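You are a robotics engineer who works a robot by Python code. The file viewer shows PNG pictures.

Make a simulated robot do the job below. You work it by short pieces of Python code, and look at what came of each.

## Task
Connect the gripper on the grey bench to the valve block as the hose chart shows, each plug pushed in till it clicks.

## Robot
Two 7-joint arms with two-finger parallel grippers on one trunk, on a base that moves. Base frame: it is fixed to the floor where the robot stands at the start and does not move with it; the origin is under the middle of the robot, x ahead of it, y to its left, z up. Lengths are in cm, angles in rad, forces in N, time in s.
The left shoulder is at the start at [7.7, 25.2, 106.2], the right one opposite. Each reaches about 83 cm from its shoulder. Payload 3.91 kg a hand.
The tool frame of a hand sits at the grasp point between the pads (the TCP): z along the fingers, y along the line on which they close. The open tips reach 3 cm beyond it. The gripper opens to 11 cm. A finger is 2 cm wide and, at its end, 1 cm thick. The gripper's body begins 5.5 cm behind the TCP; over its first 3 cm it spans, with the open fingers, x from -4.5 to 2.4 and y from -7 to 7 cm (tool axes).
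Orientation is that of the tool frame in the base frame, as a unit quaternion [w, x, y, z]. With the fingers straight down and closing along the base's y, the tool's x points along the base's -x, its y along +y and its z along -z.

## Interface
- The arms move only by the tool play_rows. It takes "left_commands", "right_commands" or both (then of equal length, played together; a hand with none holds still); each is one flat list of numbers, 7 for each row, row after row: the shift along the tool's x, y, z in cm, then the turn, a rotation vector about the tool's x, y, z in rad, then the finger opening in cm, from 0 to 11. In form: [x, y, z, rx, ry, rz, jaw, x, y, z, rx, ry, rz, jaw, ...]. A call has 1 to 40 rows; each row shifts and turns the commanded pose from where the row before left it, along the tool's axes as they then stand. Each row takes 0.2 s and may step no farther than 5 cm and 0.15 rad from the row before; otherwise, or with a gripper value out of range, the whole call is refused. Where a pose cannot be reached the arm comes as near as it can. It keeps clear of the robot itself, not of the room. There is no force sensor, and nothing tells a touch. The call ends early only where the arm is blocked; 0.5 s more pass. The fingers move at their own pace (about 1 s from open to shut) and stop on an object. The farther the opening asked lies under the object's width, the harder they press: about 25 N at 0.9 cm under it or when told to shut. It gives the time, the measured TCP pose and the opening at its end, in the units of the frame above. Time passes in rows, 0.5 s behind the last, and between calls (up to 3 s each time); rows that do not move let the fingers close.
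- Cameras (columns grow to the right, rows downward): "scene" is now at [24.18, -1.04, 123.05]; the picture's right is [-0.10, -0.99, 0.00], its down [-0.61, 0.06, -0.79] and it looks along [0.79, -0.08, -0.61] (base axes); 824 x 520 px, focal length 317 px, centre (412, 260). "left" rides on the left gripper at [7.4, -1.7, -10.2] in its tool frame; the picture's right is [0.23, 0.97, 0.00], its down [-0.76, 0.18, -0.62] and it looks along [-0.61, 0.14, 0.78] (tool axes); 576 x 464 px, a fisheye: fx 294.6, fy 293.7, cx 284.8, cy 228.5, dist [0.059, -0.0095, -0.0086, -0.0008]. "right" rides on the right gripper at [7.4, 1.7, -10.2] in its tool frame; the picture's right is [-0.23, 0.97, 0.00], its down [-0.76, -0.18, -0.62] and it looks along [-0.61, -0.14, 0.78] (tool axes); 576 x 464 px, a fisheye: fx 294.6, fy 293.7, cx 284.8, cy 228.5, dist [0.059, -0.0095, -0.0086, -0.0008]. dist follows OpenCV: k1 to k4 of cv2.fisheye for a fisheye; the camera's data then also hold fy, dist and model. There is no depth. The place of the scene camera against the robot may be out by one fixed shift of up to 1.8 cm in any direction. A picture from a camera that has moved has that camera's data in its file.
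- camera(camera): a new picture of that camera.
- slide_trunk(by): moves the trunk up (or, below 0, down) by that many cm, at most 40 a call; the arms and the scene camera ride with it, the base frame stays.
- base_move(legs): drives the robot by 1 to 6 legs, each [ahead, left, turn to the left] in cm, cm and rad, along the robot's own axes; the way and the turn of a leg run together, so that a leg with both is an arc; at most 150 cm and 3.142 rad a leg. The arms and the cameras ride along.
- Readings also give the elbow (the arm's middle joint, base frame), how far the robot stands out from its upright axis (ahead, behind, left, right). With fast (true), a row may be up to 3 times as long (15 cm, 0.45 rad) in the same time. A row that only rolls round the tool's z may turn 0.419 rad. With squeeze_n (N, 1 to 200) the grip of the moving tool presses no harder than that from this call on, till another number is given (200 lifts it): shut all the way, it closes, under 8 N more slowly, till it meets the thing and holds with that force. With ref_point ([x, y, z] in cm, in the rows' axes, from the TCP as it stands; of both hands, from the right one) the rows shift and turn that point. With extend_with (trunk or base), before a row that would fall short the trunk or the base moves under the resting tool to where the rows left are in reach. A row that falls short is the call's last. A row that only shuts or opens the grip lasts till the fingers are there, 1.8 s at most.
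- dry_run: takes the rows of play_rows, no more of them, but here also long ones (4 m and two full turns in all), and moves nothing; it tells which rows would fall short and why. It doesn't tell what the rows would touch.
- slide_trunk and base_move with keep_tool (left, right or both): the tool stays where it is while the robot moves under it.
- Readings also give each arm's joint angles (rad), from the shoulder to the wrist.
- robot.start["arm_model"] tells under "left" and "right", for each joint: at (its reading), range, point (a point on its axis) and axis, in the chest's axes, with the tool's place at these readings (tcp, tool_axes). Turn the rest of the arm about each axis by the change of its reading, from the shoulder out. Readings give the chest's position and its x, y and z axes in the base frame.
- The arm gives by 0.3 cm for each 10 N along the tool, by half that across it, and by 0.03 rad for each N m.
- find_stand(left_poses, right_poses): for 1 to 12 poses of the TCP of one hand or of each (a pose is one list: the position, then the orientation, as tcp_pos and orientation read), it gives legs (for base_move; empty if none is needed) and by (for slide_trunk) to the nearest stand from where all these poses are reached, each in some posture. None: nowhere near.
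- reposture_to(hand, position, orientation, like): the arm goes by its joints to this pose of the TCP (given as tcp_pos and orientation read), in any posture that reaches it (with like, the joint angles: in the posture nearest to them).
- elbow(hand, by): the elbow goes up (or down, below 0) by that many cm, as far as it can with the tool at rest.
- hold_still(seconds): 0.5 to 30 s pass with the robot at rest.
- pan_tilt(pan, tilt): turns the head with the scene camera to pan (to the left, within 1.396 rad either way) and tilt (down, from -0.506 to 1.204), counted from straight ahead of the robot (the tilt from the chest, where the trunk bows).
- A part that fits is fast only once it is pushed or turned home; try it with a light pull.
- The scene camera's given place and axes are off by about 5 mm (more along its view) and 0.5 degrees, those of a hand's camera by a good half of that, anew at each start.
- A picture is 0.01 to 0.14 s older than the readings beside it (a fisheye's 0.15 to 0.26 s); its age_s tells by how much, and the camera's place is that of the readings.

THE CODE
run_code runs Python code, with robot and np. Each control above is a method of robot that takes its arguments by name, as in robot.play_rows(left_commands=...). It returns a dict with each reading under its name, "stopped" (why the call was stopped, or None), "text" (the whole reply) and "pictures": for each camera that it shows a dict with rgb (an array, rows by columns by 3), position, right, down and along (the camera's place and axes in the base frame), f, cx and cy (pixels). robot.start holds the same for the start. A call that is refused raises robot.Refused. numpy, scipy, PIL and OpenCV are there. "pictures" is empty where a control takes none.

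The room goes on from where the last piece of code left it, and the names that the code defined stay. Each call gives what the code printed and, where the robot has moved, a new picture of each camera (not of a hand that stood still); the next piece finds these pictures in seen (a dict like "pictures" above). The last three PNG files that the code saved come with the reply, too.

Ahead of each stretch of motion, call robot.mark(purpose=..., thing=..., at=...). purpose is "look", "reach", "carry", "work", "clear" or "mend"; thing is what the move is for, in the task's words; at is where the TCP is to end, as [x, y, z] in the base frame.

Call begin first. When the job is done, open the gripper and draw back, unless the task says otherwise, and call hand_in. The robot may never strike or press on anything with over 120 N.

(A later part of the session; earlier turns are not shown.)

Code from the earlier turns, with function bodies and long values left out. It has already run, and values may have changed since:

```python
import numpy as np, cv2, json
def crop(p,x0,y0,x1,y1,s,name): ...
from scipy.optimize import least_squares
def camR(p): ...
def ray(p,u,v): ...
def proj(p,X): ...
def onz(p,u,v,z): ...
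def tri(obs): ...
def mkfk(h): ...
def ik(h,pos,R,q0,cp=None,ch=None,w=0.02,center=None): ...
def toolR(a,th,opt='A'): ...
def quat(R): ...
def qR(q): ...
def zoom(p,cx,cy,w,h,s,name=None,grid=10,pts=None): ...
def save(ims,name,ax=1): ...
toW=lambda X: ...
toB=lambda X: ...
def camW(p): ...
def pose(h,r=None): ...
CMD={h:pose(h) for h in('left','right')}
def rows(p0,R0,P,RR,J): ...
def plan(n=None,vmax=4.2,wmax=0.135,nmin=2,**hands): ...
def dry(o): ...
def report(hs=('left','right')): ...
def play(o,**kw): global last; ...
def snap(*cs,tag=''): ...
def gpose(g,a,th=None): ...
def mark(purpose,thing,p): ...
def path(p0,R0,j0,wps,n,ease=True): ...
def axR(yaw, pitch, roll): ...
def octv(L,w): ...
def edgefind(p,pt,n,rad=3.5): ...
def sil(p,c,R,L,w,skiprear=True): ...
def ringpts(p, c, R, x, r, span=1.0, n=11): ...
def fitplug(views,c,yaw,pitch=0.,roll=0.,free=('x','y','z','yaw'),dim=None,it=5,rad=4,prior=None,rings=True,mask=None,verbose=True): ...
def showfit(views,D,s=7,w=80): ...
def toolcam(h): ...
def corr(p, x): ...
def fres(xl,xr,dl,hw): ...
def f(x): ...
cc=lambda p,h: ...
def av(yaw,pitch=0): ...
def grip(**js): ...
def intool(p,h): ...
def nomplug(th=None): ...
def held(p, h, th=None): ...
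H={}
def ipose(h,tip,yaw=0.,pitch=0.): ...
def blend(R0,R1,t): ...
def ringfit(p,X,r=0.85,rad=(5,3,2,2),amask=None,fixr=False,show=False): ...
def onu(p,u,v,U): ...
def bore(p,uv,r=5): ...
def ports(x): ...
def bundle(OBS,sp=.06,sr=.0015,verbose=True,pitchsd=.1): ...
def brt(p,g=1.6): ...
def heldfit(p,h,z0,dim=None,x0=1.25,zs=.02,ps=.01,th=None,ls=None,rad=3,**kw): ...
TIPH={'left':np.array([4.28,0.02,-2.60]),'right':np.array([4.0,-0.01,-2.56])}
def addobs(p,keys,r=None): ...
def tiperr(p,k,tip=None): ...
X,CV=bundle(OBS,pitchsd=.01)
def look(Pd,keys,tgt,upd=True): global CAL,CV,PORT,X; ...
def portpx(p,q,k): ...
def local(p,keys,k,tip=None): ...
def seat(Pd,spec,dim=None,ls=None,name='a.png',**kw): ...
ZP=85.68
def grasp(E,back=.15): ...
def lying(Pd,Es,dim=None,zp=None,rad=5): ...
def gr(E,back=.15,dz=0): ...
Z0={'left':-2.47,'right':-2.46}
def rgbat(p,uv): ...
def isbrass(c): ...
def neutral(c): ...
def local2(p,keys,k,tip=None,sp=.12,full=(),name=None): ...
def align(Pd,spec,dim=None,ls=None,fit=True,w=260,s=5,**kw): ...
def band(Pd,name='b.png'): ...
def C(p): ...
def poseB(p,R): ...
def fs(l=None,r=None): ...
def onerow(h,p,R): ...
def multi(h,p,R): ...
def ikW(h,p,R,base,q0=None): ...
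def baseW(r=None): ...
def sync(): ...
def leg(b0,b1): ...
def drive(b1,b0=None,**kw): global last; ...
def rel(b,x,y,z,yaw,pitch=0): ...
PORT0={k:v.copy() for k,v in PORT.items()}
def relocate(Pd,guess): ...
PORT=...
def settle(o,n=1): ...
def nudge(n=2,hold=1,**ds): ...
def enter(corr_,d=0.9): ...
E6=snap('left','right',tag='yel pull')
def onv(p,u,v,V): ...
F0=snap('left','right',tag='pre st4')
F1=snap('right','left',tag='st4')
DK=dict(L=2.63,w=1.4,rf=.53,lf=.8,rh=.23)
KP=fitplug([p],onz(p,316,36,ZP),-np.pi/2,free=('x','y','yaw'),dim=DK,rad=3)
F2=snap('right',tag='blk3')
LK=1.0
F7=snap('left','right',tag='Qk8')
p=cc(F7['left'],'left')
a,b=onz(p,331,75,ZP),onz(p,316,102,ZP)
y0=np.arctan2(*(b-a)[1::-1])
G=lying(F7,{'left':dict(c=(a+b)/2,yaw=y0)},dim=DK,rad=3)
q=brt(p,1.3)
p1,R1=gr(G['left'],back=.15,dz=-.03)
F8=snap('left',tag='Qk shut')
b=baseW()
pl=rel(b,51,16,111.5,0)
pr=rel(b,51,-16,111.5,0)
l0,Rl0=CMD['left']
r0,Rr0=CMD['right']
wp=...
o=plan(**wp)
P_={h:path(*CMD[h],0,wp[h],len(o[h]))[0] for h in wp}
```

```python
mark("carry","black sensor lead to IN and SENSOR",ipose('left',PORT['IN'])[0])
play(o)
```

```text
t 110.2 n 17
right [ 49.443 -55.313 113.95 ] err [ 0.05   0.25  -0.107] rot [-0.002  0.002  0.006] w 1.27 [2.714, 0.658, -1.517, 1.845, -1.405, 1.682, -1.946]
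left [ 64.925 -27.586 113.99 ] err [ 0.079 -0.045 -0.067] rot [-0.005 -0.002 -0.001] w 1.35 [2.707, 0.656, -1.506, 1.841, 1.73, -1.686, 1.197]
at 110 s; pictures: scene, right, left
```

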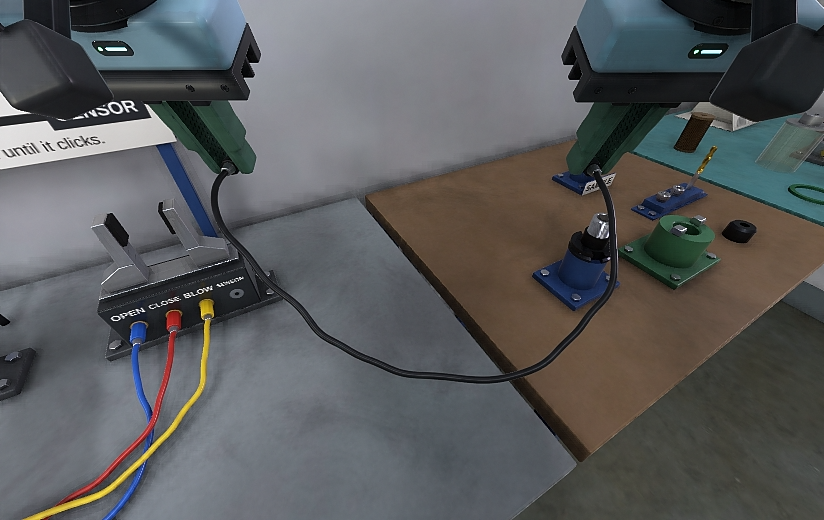

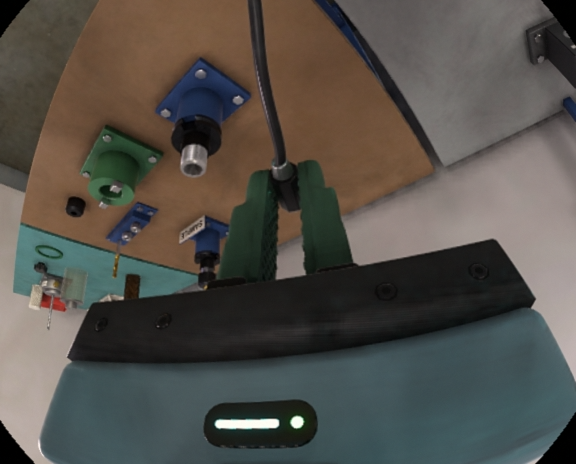

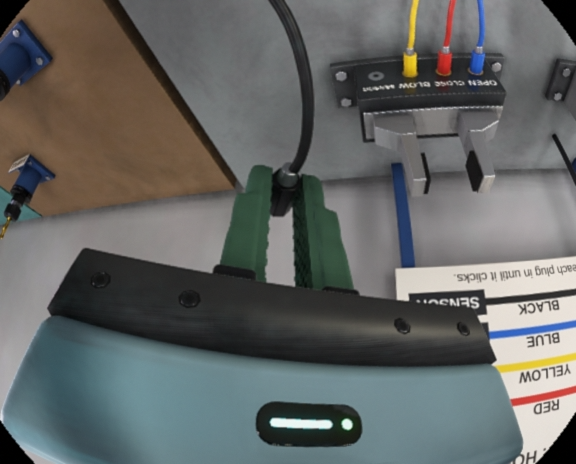

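```python
drive((12,-6.2,0))
```

```text
[-4.265846520427321, 10.656616643023346, 0.504] None t 112.1 base [12.396 -5.704  0.002] chest [ 18.234  -5.987 107.52 ]
left [ 62.277   9.748 114.02 ] err [0. 0. 0.] rot [0. 0. 0.] w 1.35 [2.705, 0.654, -1.506, 1.841, 1.73, -1.686, 1.199]
right [ 62.301 -21.899 114.02 ] err [0. 0. 0.] rot [0. 0. 0.] w 1.27 [2.714, 0.66, -1.517, 1.845, -1.407, 1.682, -1.946]
at 112 s; pictures: scene, right, left
```

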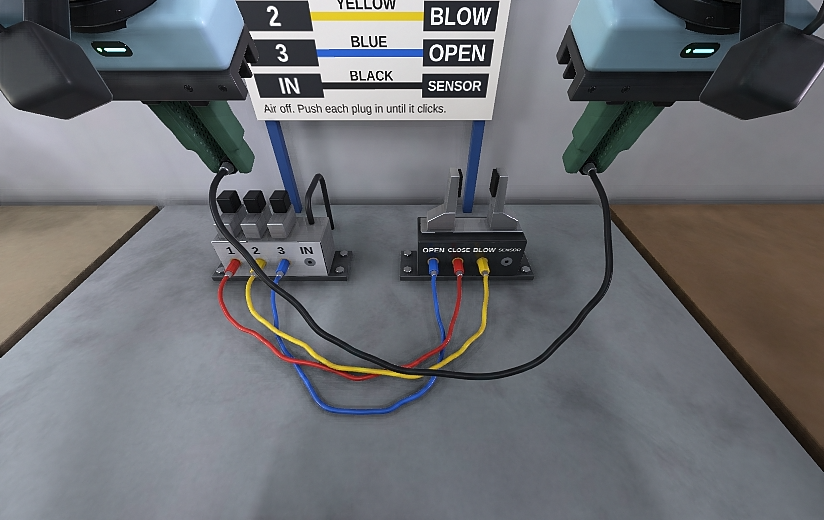

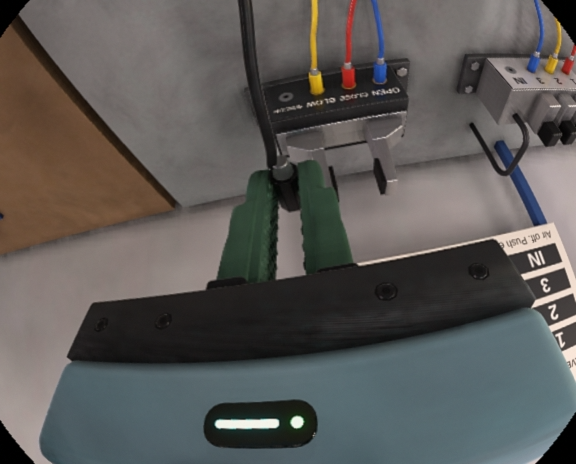

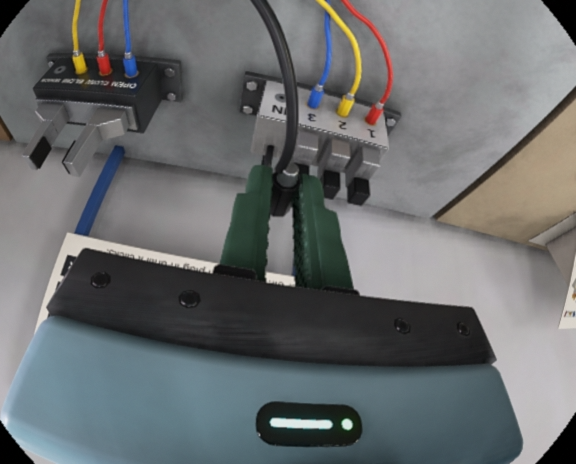

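```python
PORT={k:v.copy() for k,v in PORT0.items()}
TIPH={'left':np.array([3.73,0,-2.49]),'right':np.array([3.53,0,-2.52])}
wp={}
for h,k in(('left','IN'),('right','SENSOR')):
    pa,R1=ipose(h,PORT[k]+[-4.0,0,2.6]);pb,_=ipose(h,PORT[k]+[-1.3,0,0])
    wp[h]=[(pa,R1,0,1),(pb,R1,0,.36)]
o=settle(plan(vmax=3.6,**wp));dry(o);play(o)
K1=snap('left','right',tag='blk 1.3')
save([zoom(brt(K1[h]),300 if h=='left' else 330,205,260,120,5,grid=20,pts=proj(cc(K1[h],h),np.array(list(PORT.values())))) for h in('left','right')],'a.png',0)
```

```text
11 rows: every row is in reach
t 115.3 n 11
left [69.225  9.982 91.81 ] err [-0.277 -0.139 -0.205] rot [-0.001 -0.001 -0.002] w 1.35 [2.347, 0.661, -1.747, 1.876, 1.318, -1.333, 1.258]
right [ 69.318 -21.651  92.03 ] err [-0.314  0.176 -0.021] rot [-0.002 -0.003  0.004] w 1.27 [2.351, 0.656, -1.747, 1.873, -1.822, 1.337, -1.885]
at 115 s; pictures: scene, right, left, a.png
```

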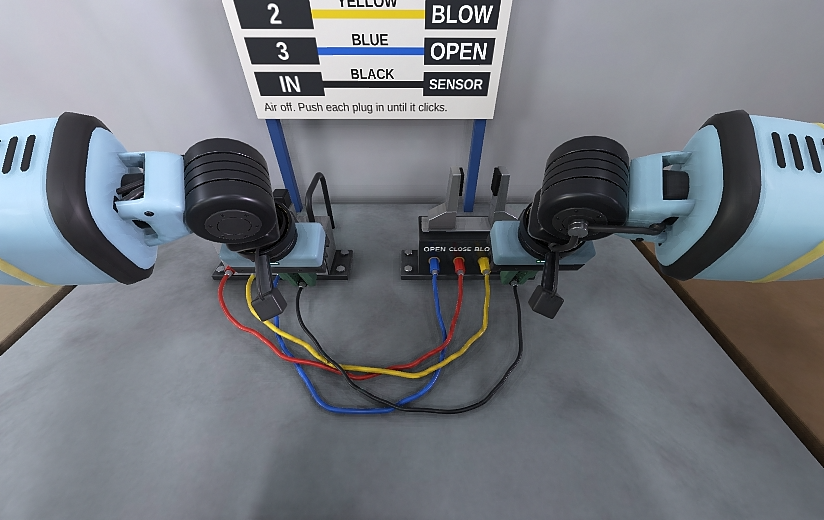

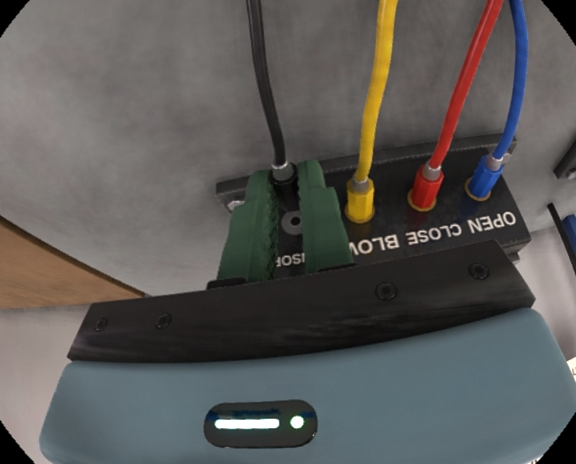

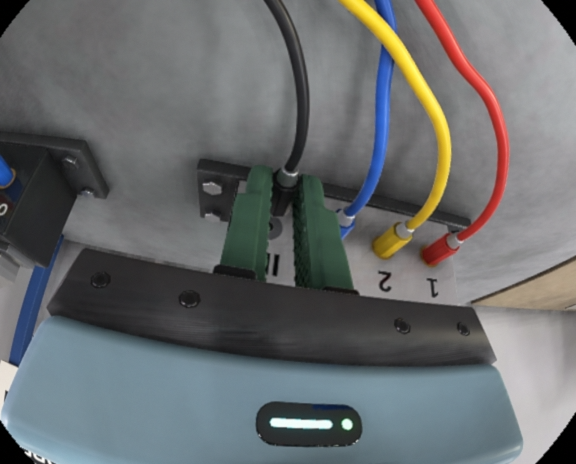

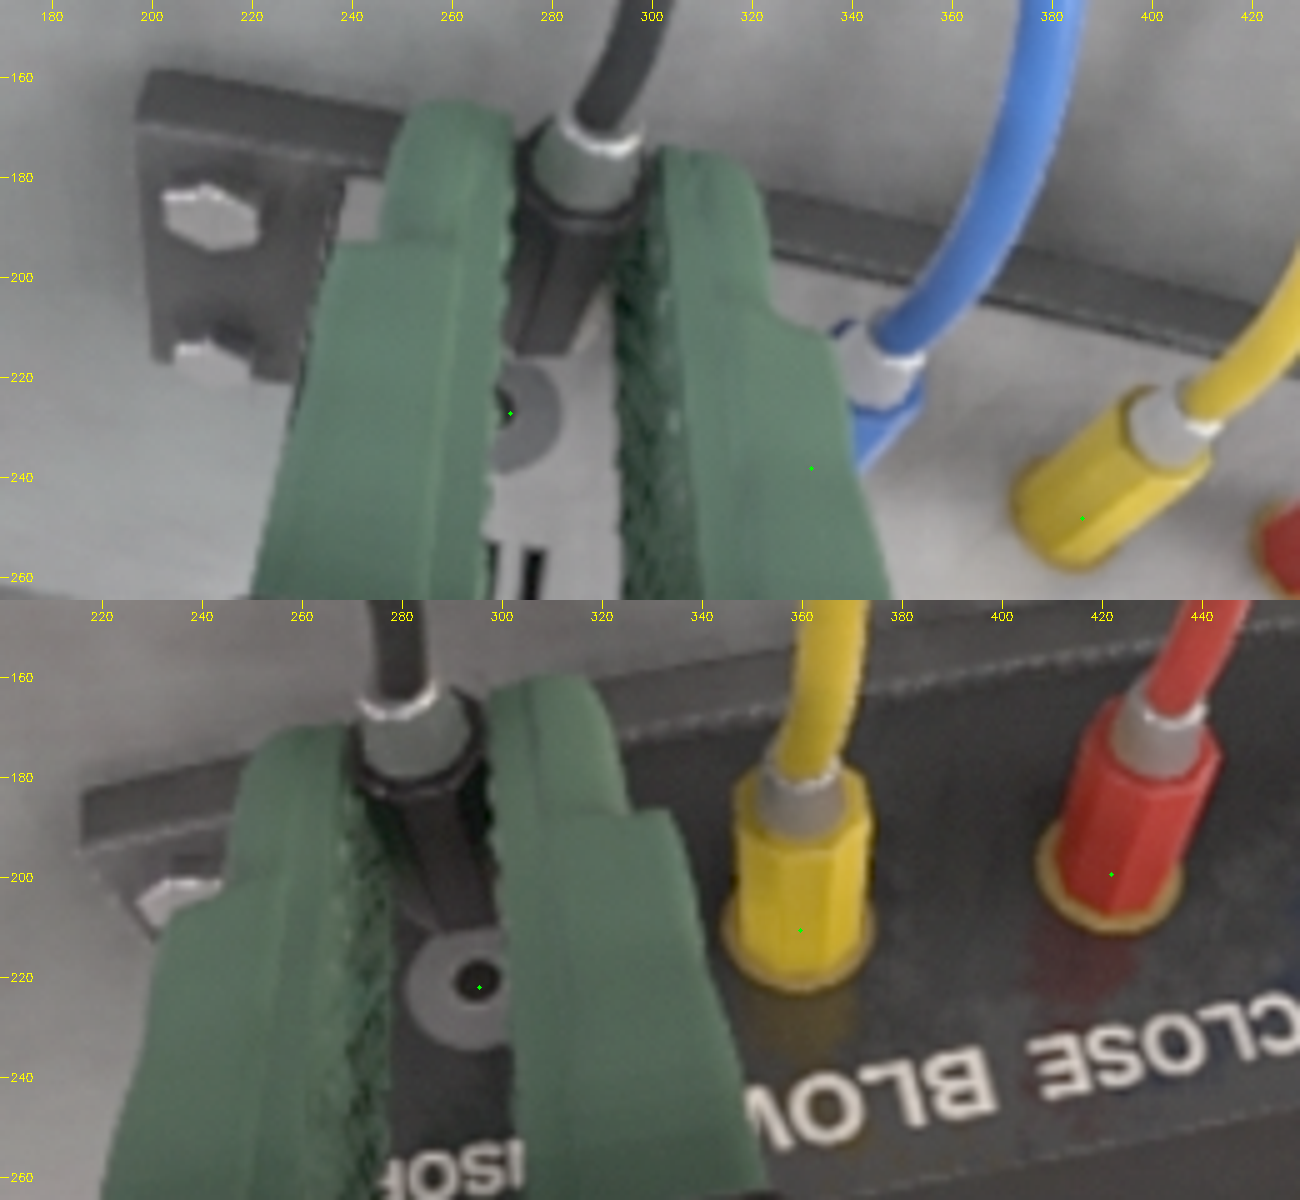

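```python
def local3(p,rings,plugs,k,tip=None,sp=.15):
    # rings: {port:(t0,t1)} visible angle span (0=+v, pi/2=up); plugs: seated neighbours, by their ferrule arcs and outlines
    h=p['cam'];q=cc(p,h);q['f32']=p['rgb'].astype(np.float32);x=np.zeros(6)
    for it,rd in enumerate((4,4,3,2,2)):
        c=corr(q,x);ob=[]
        for kk,(t0,t1) in rings.items():
            circ=lambda t:PORT[kk]+[.035,0,0]+.897*np.array([0,np.cos(t),np.sin(t)])
            for t in np.arange(t0,t1,.12):
                u=proj(c,circ(t));d=proj(c,circ(t+.02))-u;n=np.array([d[1],-d[0]]);n/=np.linalg.norm(n)
                e_,g=edgefind(q,u,n,rd if kk in('IN','SENSOR') else min(rd,2.))
                if g>1.2:ob.append((circ(t),n,e_,1.))
        for kk in plugs:
            cen=PORT[kk]+[-1.315,0,0]
            for t,n in ringpts(c,cen,np.eye(3),-1.315,.53,1.4,15):
                A_=cen+[-1.315,.53*np.cos(t),.53*np.sin(t)];e_,g=edgefind(q,proj(c,A_),n,min(rd,3.))
                if g>1.5:ob.append((A_,n,e_,.5))
        A_=np.array([o_[0] for o_ in ob]);N=np.array([o_[1] for o_ in ob]);E=np.array([o_[2] for o_ in ob]);Wt=np.array([o_[3] for o_ in ob])
        f=lambda x:np.r_[Wt*((proj(corr(q,x),A_)-E)*N).sum(1)/.4,x[:3]/sp,x[3:]/.0015]
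        s=least_squares(f,x,loss='soft_l1',f_scale=1.);x=s.x
    CV[id(p)]=corr(q,x);print('   shift',camR(q)@x[:3],'rms',(.4*np.sqrt(np.mean((s.fun[:-6]/Wt)**2))).round(2),len(ob));p['E']=E
    return tiperr(p,k,tip)
def alignK(Pd,spanL=(-.3,1.45),spanR=(1.3,3.4),s=5,w=260):
    out={'left':local3(Pd['left'],{'IN':spanL},['2','1'],'IN'),
         'right':local3(Pd['right'],{'SENSOR':spanR,'BLOW':(.2,2.9),'CLOSE':(.2,2.9),'OPEN':(0.2,2.9)},['BLOW','CLOSE'],'SENSOR')}
    save([zoom(brt(Pd[h]),370 if w>200 else 284,215,w,110,s,grid=20,pts=np.r_[Pd[h]['E'],[proj(CV[id(Pd[h])],PORT[k])]]) for h,k in(('left','IN'),('right','SENSOR'))],'a.png',0 if w>200 else 1)
    return out
ims=[]
for h in('left','right'):
    E=heldfit(K1[h],h,Z0[h],x0=H[h]['x'],dim=DK,ls=LK,rad=1.5,ps=.005);ims.append(E['im'])
save(ims,'b.png')
e=alignK(K1)
```

```text
{'x': 1.398, 'y': 0.014, 'z': -2.484, 'yaw': 0.001, 'pitch': -0.01, 'roll': -0.001} rms 0.79 47
   tip [ 3.712  0.016 -2.507] [273.744 213.493]
{'x': 1.265, 'y': 0.019, 'z': -2.486, 'yaw': -0.0, 'pitch': -0.004, 'roll': -0.002} rms 0.71 47
   tip [ 3.58   0.018 -2.495] [296.408 209.287]
   shift [-0.064  0.213  0.058] rms 0.32 45
left IN tip-port [-1.494  0.065 -0.077] axis [ 1.    -0.     0.002]
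   shift [0.083 0.01  0.047] rms 0.37 117
right SENSOR tip-port [-1.465  0.312  0.041] axis [1.    0.003 0.002]
at 115 s; pictures: b.png, a.png
```

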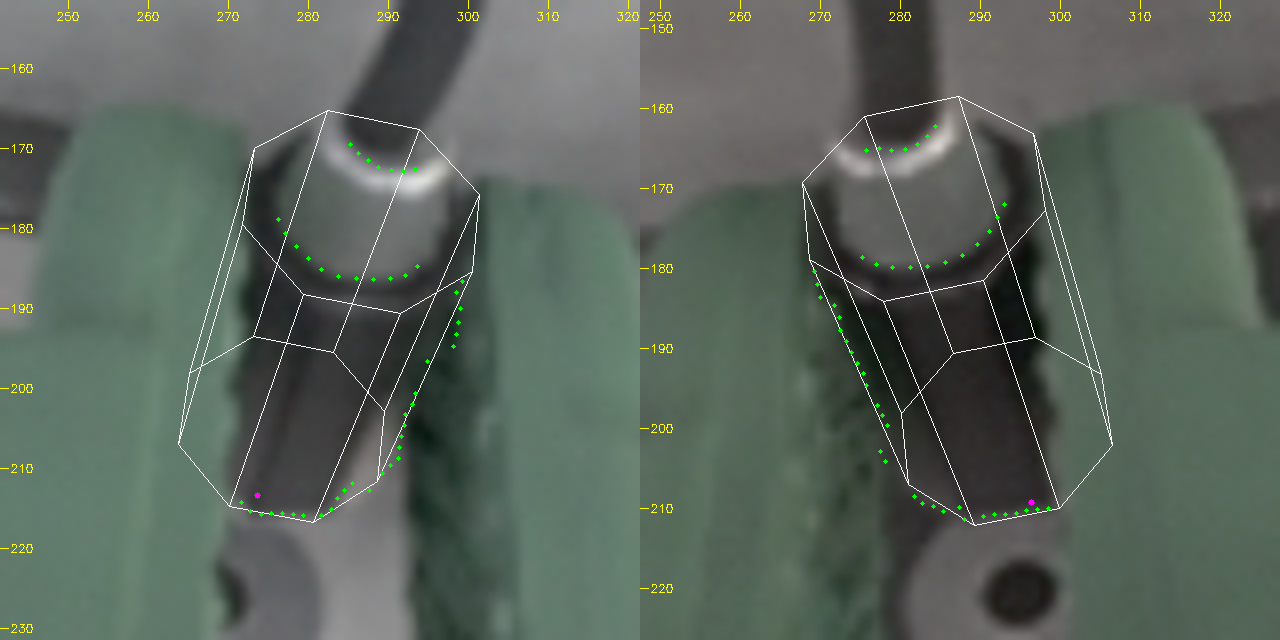

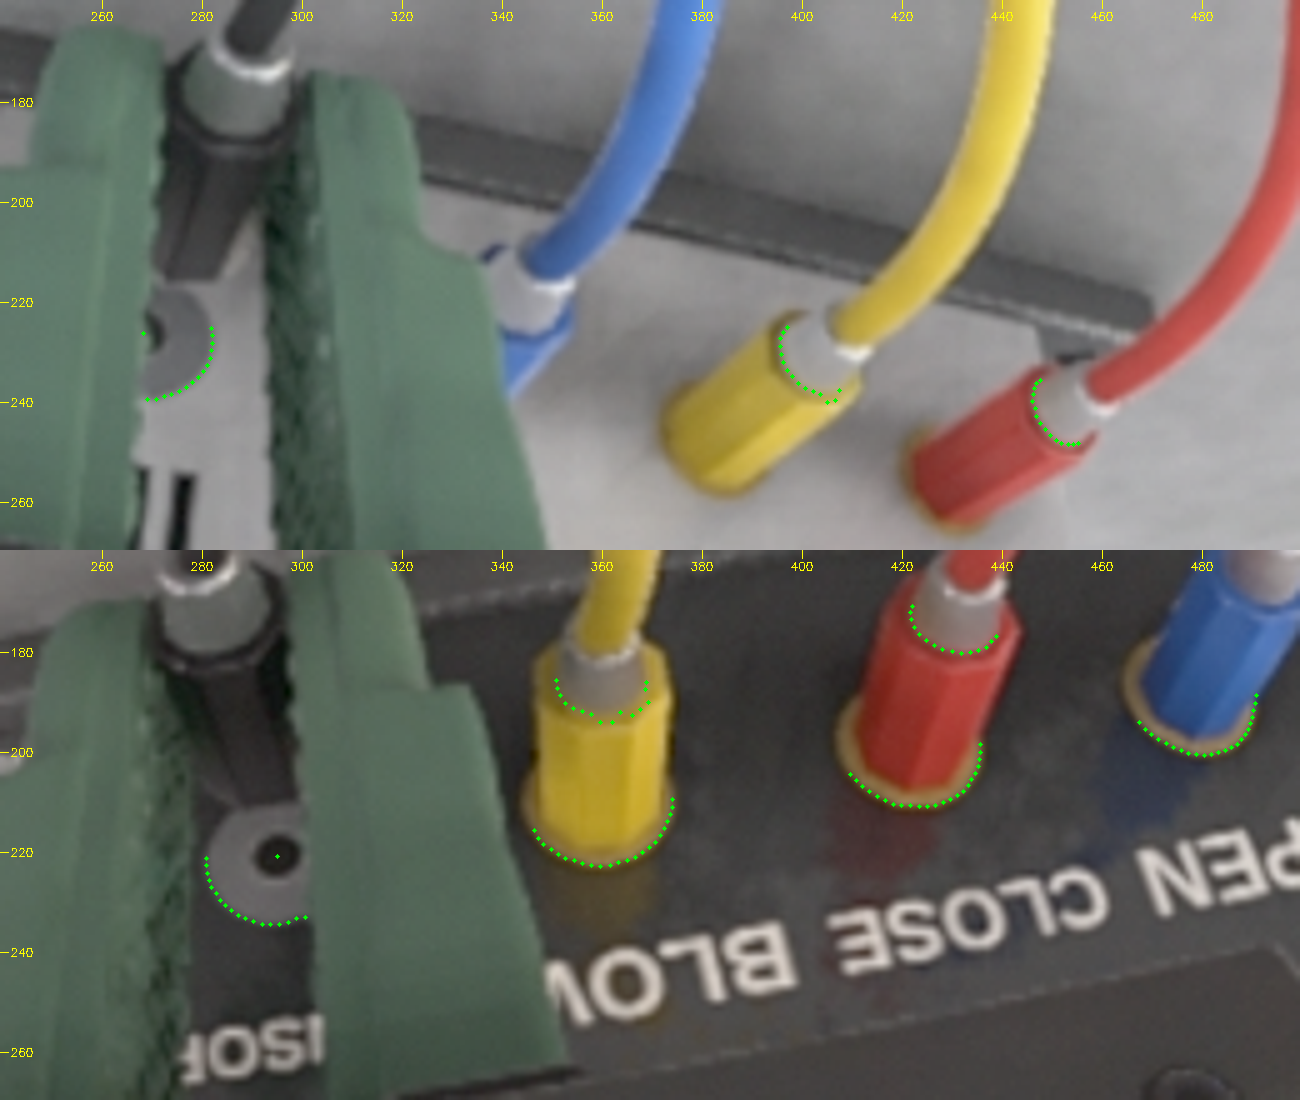

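```python
TIPH={'left':np.array([3.76,0,-2.49]),'right':np.array([3.56,0,-2.51])}
mark("work","black plugs into IN and SENSOR",ipose('left',PORT['IN']+[LK,0,0])[0])
nudge(**{h:np.array([-.3,0,0])-e[h] for h in e})
K2=snap('left','right',tag='blk .3')
e=alignK(K2,s=7,w=90)
```

```text
t 116.9 n 3
left [70.698 10.062 91.95 ] err [ 0.002  0.006 -0.142] rot [-0.001 -0.001 -0.002] w 1.35 [2.337, 0.644, -1.742, 1.822, 1.323, -1.325, 1.222]
right [ 70.57  -22.146  91.97 ] err [-0.227 -0.006 -0.04 ] rot [-0.001 -0.001  0.002] w 1.27 [2.342, 0.653, -1.745, 1.827, -1.819, 1.325, -1.923]
   shift [-0.107 -0.097  0.042] rms 0.23 45
left IN tip-port [-0.125 -0.052 -0.051] axis [ 1.     0.001 -0.001]
   shift [-0.024  0.134  0.027] rms 0.32 115
right SENSOR tip-port [-0.236 -0.052 -0.03 ] axis [1.    0.002 0.003]
at 117 s; pictures: scene, right, left, a.png
```

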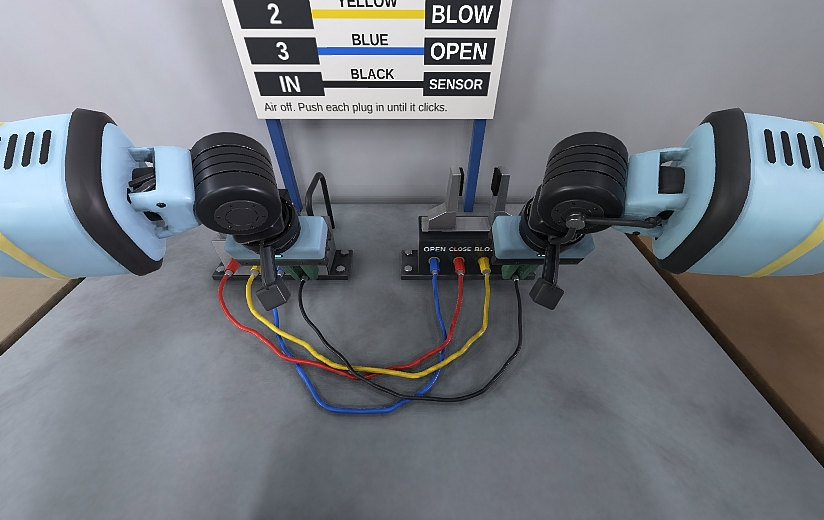

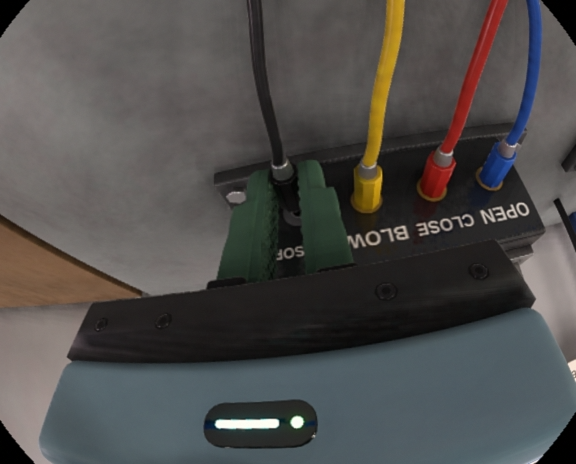

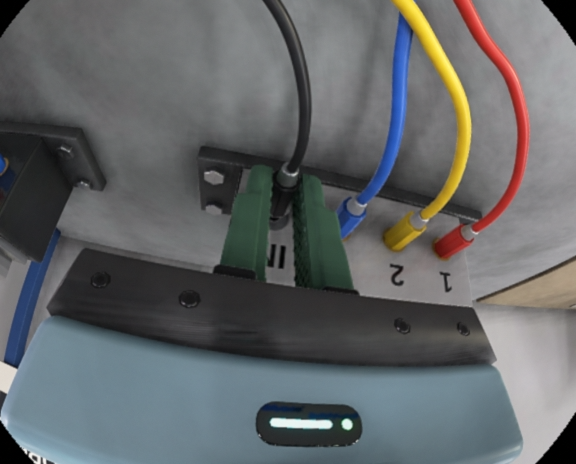

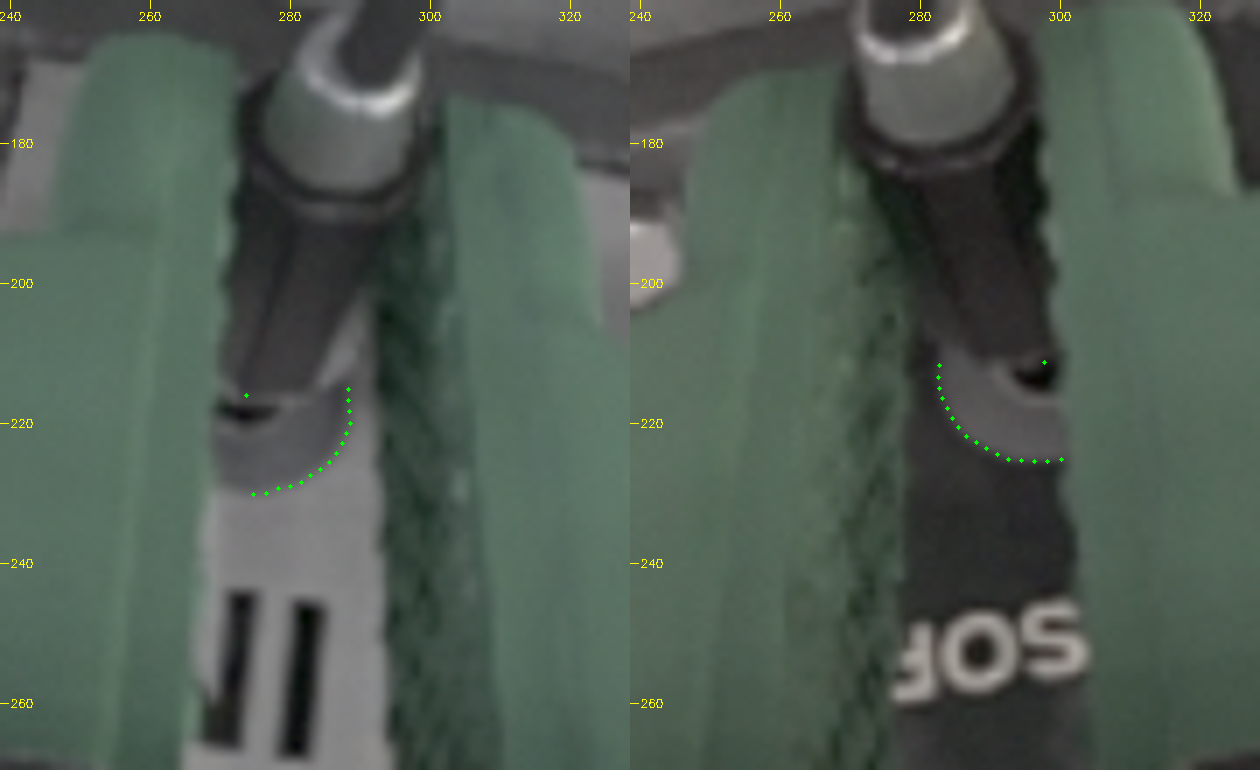

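```python
play(settle(plan(n=4,left=[(CMD['left'][0]+[0.08,.04,.045],CMD['left'][1],0,1),(CMD['left'][0]+[.65,.04,.045],CMD['left'][1],0,2)],
 right=[(CMD['right'][0]+[0.12,.04,.03],CMD['right'][1],0,1),(CMD['right'][0]+[.76,.04,.03],CMD['right'][1],0,2)])))
K3=snap('left','right',tag='blk +.5')
e=alignK(K3,s=7,w=90,spanL=(0,1.5),spanR=(1.3,3.2))
```

```text
t 118.1 n 5
left [71.139 10.099 92.08 ] err [-0.206  0.003 -0.057] rot [-0.005  0.005 -0.003] w 1.3 [2.334, 0.639, -1.737, 1.796, 1.332, -1.321, 1.197]
right [ 71.064 -22.068  92.02 ] err [-0.493  0.032 -0.02 ] rot [-0.001  0.007  0.006] w 1.27 [2.339, 0.646, -1.742, 1.799, -1.805, 1.323, -1.95]
   shift [-0.234 -0.017  0.08 ] rms 0.39 43
left IN tip-port [ 0.251  0.012 -0.008] axis [ 1.    -0.003 -0.005]
   shift [ 0.018 -0.006  0.12 ] rms 0.3 113
right SENSOR tip-port [ 0.186 -0.16   0.025] axis [ 1.     0.006 -0.005]
at 118 s; pictures: scene, right, left, a.png
```

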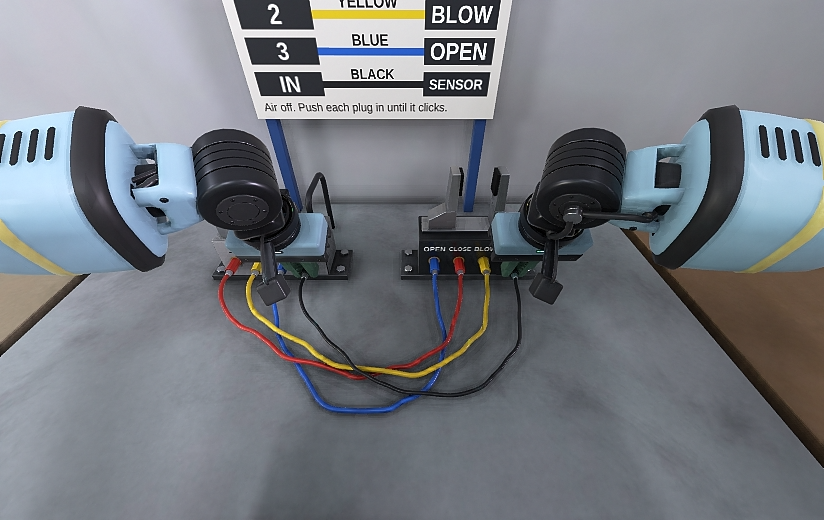

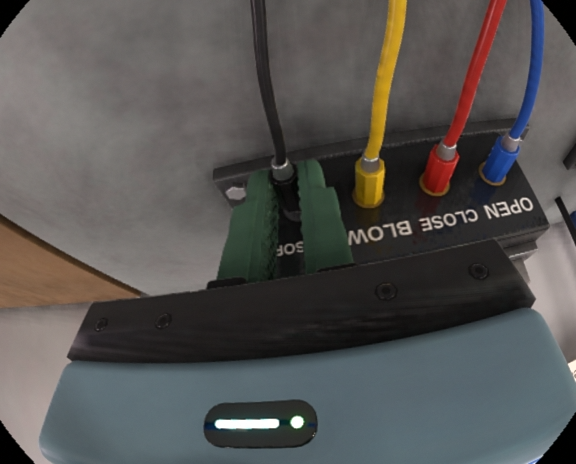

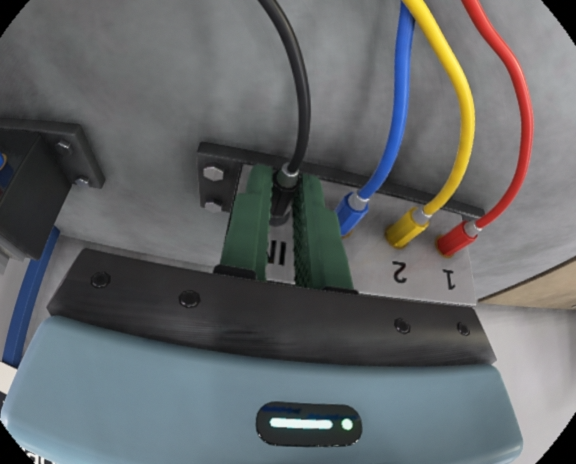

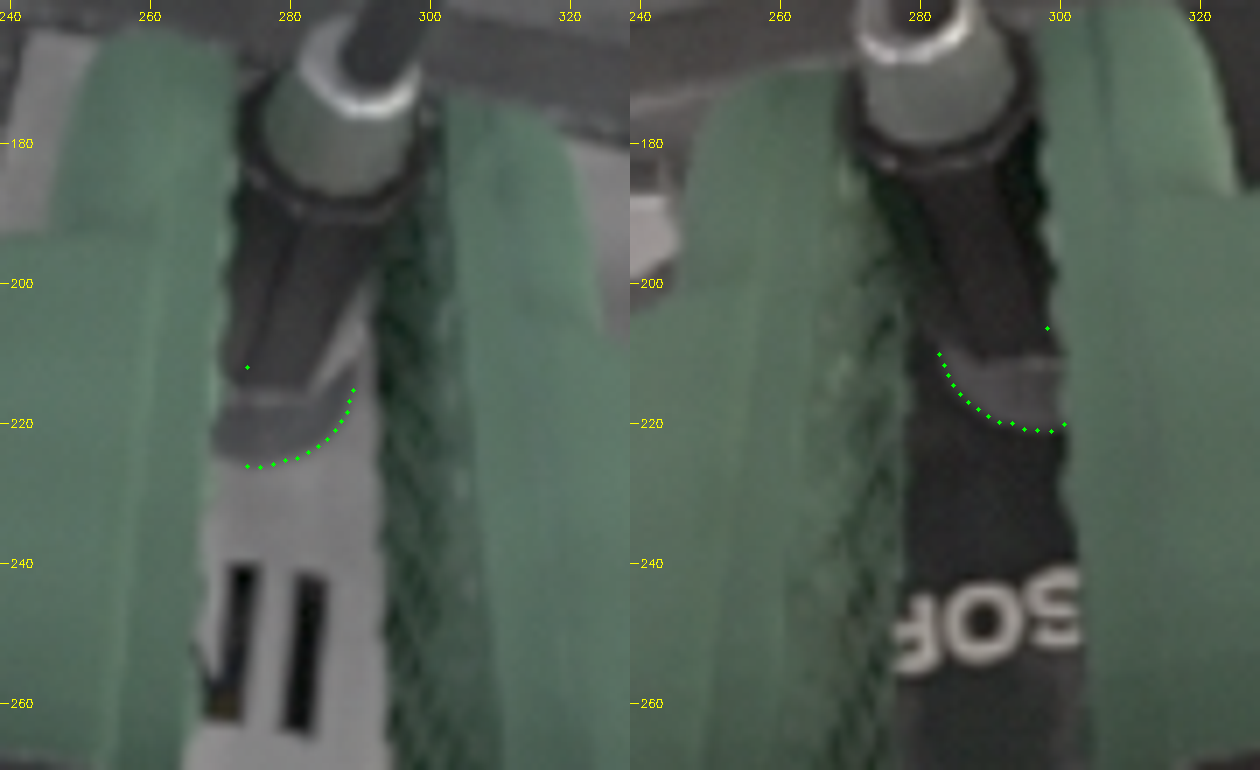

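```python
def pinview(P_,c0,yaw,s=22,w=34,rp=.22):
    p=cc(P_,P_['cam']);E=fitplug([p],c0,yaw,free=('x','y','yaw'),dim=dict(DK,w=1.36),rad=1.5,rings=False,it=4)
    cen=proj(p,E['c']+E['R'][:,0]*1.2);im=zoom(brt(p,1.2),*cen,w,w,s,grid=0);x0,y0=int(round(cen[0]-w/2)),int(round(cen[1]-w/2))
    T=lambda X:tuple(int(v) for v in (proj(p,E['c']+E['R']@np.array(X))-[x0,y0]+.5)*s)
    V=octv(2.6,1.36)
    for i in range(8):cv2.line(im,T(V[8+i]),T(V[8+(i+1)%8]),(255,255,0),1)
    for Lp,col in((.8,(255,0,0)),(1.0,(0,255,0)),(1.2,(0,0,255))):
        t=np.linspace(0,2*np.pi,20)
        for a,b in zip(t,t[1:]):cv2.line(im,T([1.3+Lp,rp*np.cos(a),rp*np.sin(a)]),T([1.3+Lp,rp*np.cos(b),rp*np.sin(b)]),col,1)
    return im
ims=[pinview(F1['right'],KP['c'],KP['yaw']),pinview(F2['right'],(94.03,-43.26,ZP),-1.607)]
p=cc(F0['right'],'right');ims2=[pinview(F0['right'],onz(p,439.5,65,ZP),-1.6)]
p=cc(E6['right'],'right');ims2.append(pinview(E6['right'],onz(p,138.5,287,ZP),-1.6))
save([np.concatenate(ims,1),np.concatenate(ims2,1)],'a.png',0)
```

```text
{'x': 93.837, 'y': -43.15, 'yaw': -1.61} rms 0.17 49
{'x': 94.034, 'y': -43.214, 'yaw': -1.603} rms 0.3 62
{'x': 93.945, 'y': -43.185, 'yaw': -1.611} rms 0.2 40
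{'x': 94.028, 'y': -43.462, 'yaw': -1.614} rms 0.17 26
at 118 s; pictures: a.png
```

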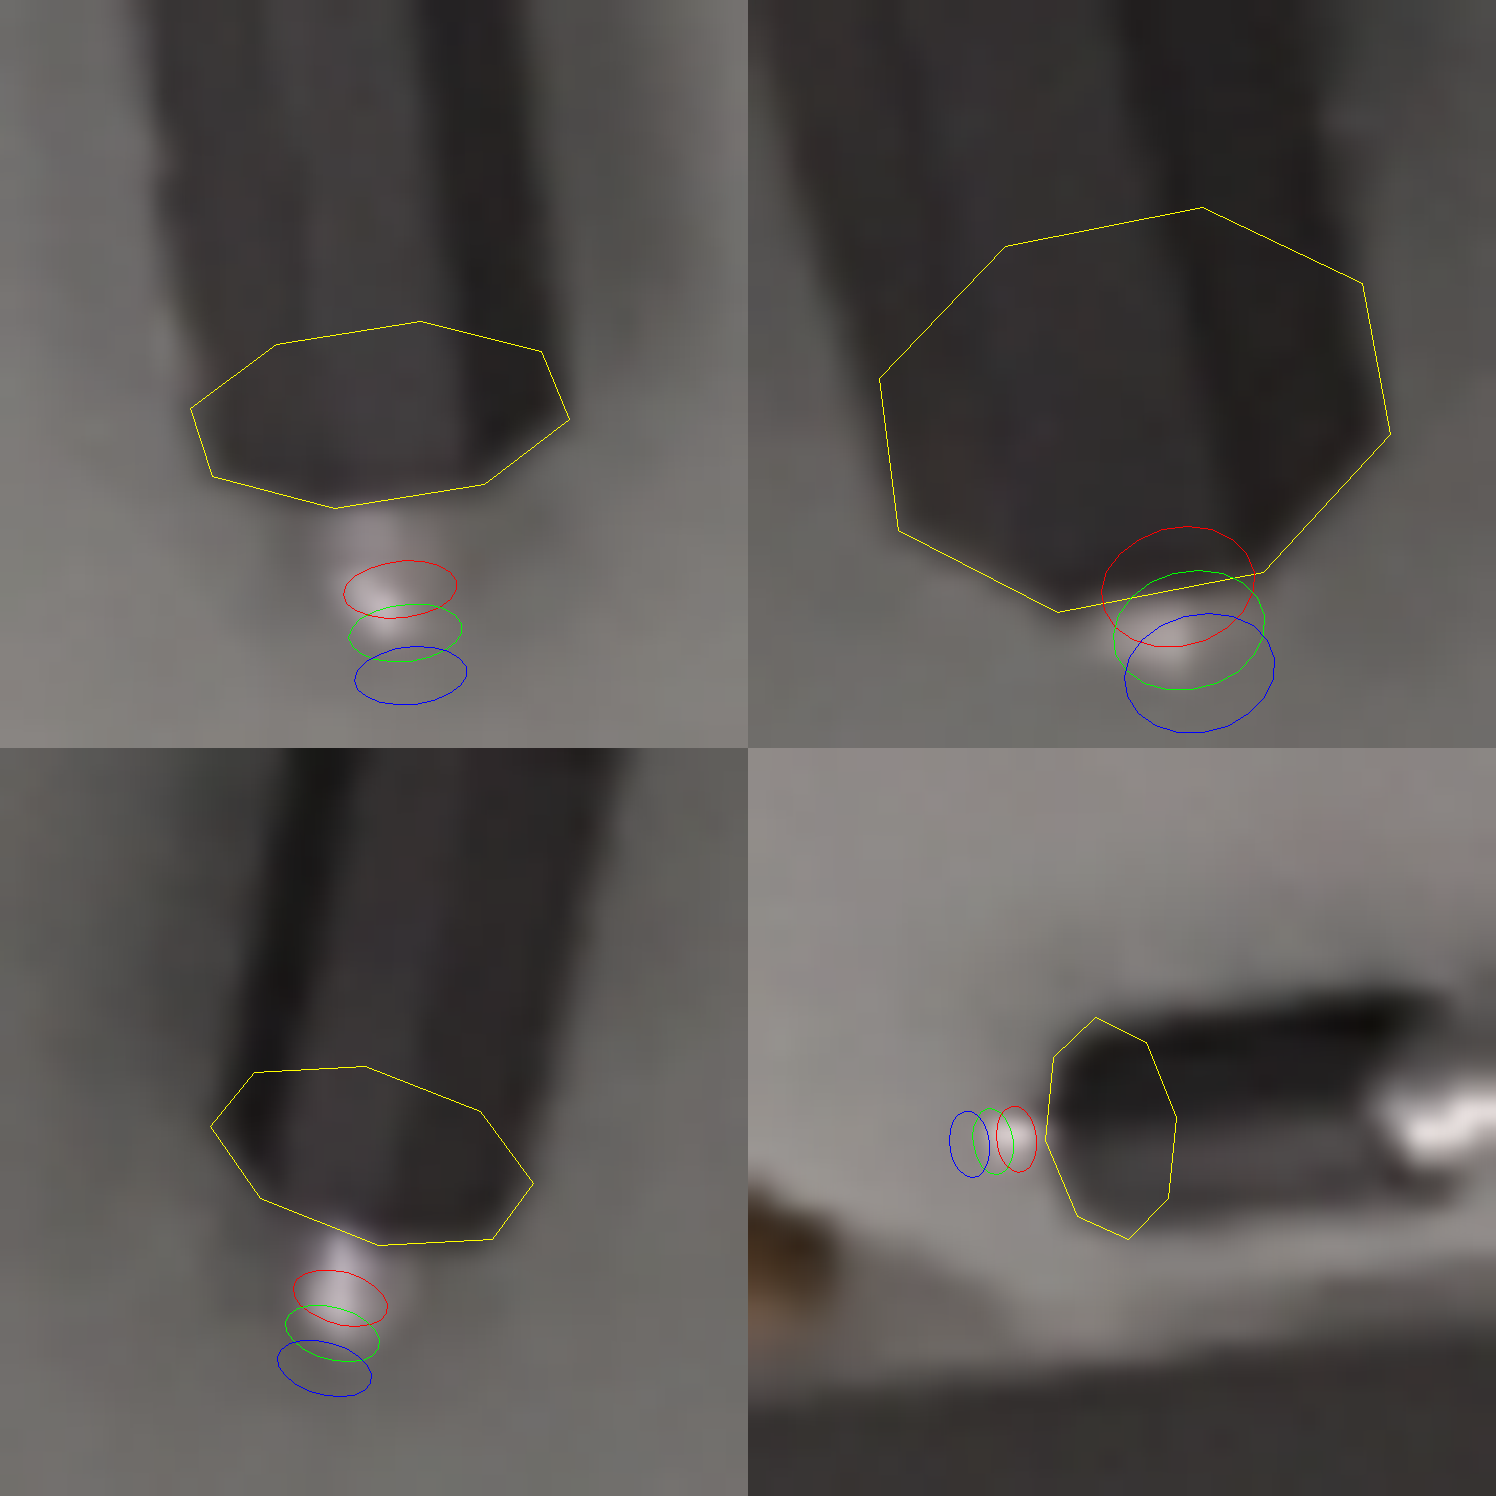

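```python
play(settle(plan(n=3,left=[(CMD['left'][0]+[0.05,0,0],CMD['left'][1],0,1),(CMD['left'][0]+[.35,0,0],CMD['left'][1],0,2)],
 right=[(CMD['right'][0]+[0.0,.16,-.01],CMD['right'][1],0,1),(CMD['right'][0]+[.3,.16,-.01],CMD['right'][1],0,2)])))
K4=snap('left','right',tag='blk +.8')
e=alignK(K4,s=7,w=90,spanL=(0.1,1.5),spanR=(1.3,3.0))
```

```text
t 118.9 n 4
left [71.163 10.084 92.   ] err [-0.533 -0.012 -0.137] rot [-0.003  0.011 -0.004] w 1.3 [2.332, 0.634, -1.735, 1.784, 1.339, -1.325, 1.189]
right [ 71.211 -21.885  92.04 ] err [-0.646  0.054  0.01 ] rot [0.    0.011 0.007] w 1.27 [2.335, 0.635, -1.74, 1.782, -1.799, 1.323, -1.96]
   shift [-0.201 -0.007  0.013] rms 0.4 42
left IN tip-port [ 0.421  0.011 -0.018] axis [ 1.    -0.004 -0.009]
   shift [0.124 0.024 0.077] rms 0.31 114
right SENSOR tip-port [ 0.433 -0.001  0.001] axis [ 1.     0.006 -0.01 ]
at 119 s; pictures: scene, right, a.png
```

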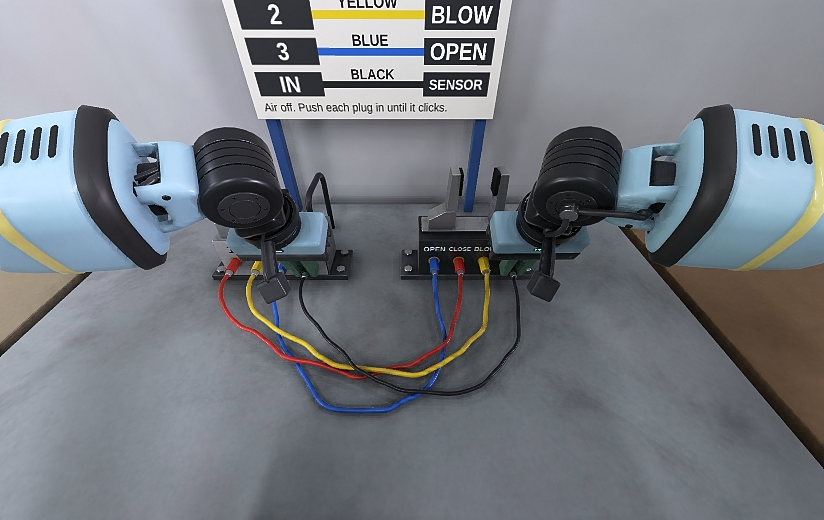

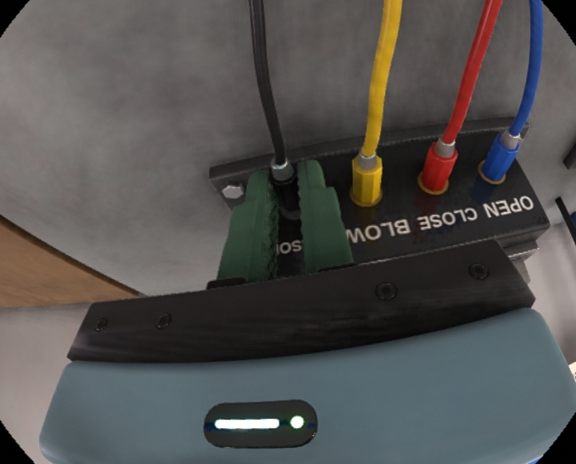

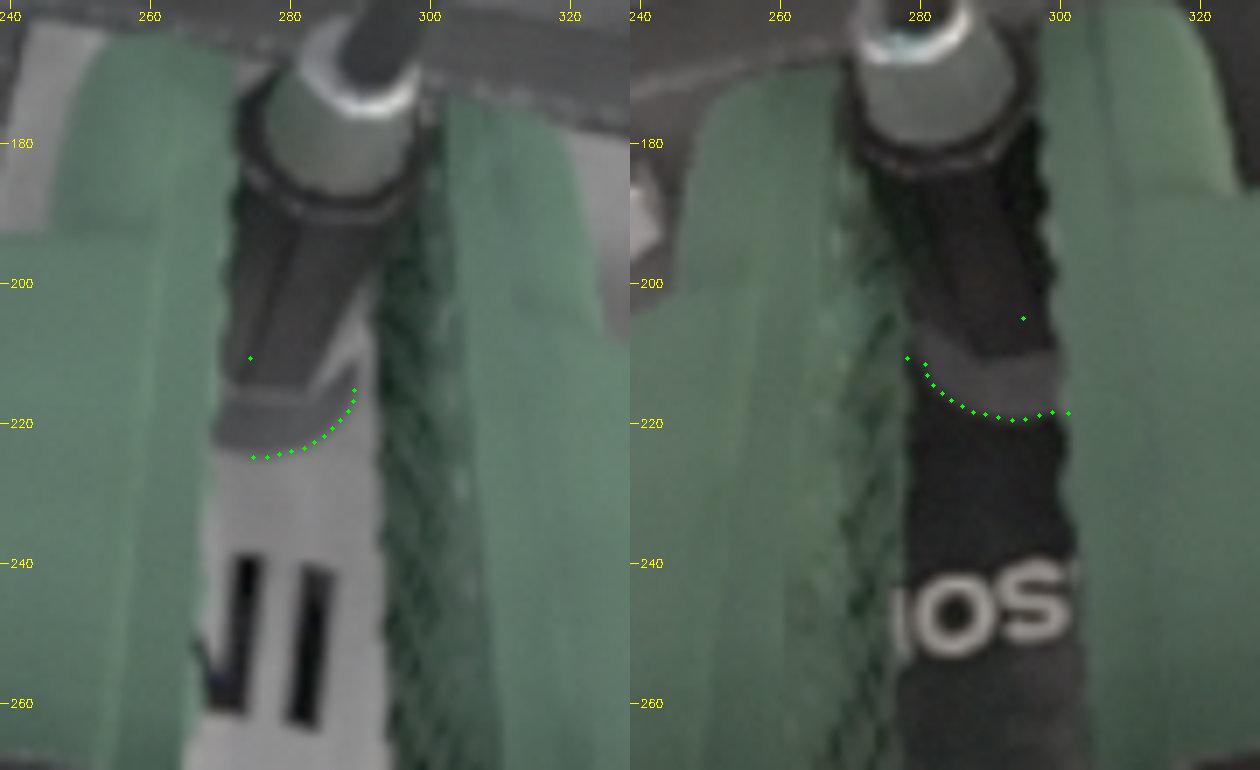

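```python
nudge(n=4,left=[.9,0,0],right=[.95,0,0])
K5=snap('left','right',tag='blk in')
e=alignK(K5,s=9,w=70,spanL=(0.3,1.5),spanR=(1.4,2.8))
band(K5,'b.png')
```

```text
t 120.0 n 5
left [71.826 10.083 91.97 ] err [-0.77  -0.012 -0.167] rot [-0.001  0.017 -0.006] w 1.36 [2.325, 0.62, -1.731, 1.745, 1.351, -1.325, 1.162]
right [ 71.821 -21.825  92.12 ] err [-0.986  0.115  0.09 ] rot [-0.003  0.015  0.004] w 1.27 [2.332, 0.62, -1.738, 1.747, -1.792, 1.325, -1.977]
   shift [-0.102  0.057  0.116] rms 0.38 40
left IN tip-port [ 0.988  0.001 -0.023] axis [ 1.    -0.005 -0.02 ]
   shift [ 0.044 -0.038  0.062] rms 0.35 111
right SENSOR tip-port [ 1.037  0.018 -0.036] axis [ 1.     0.002 -0.016]
at 120 s; pictures: scene, right, left, a.png, b.png
```

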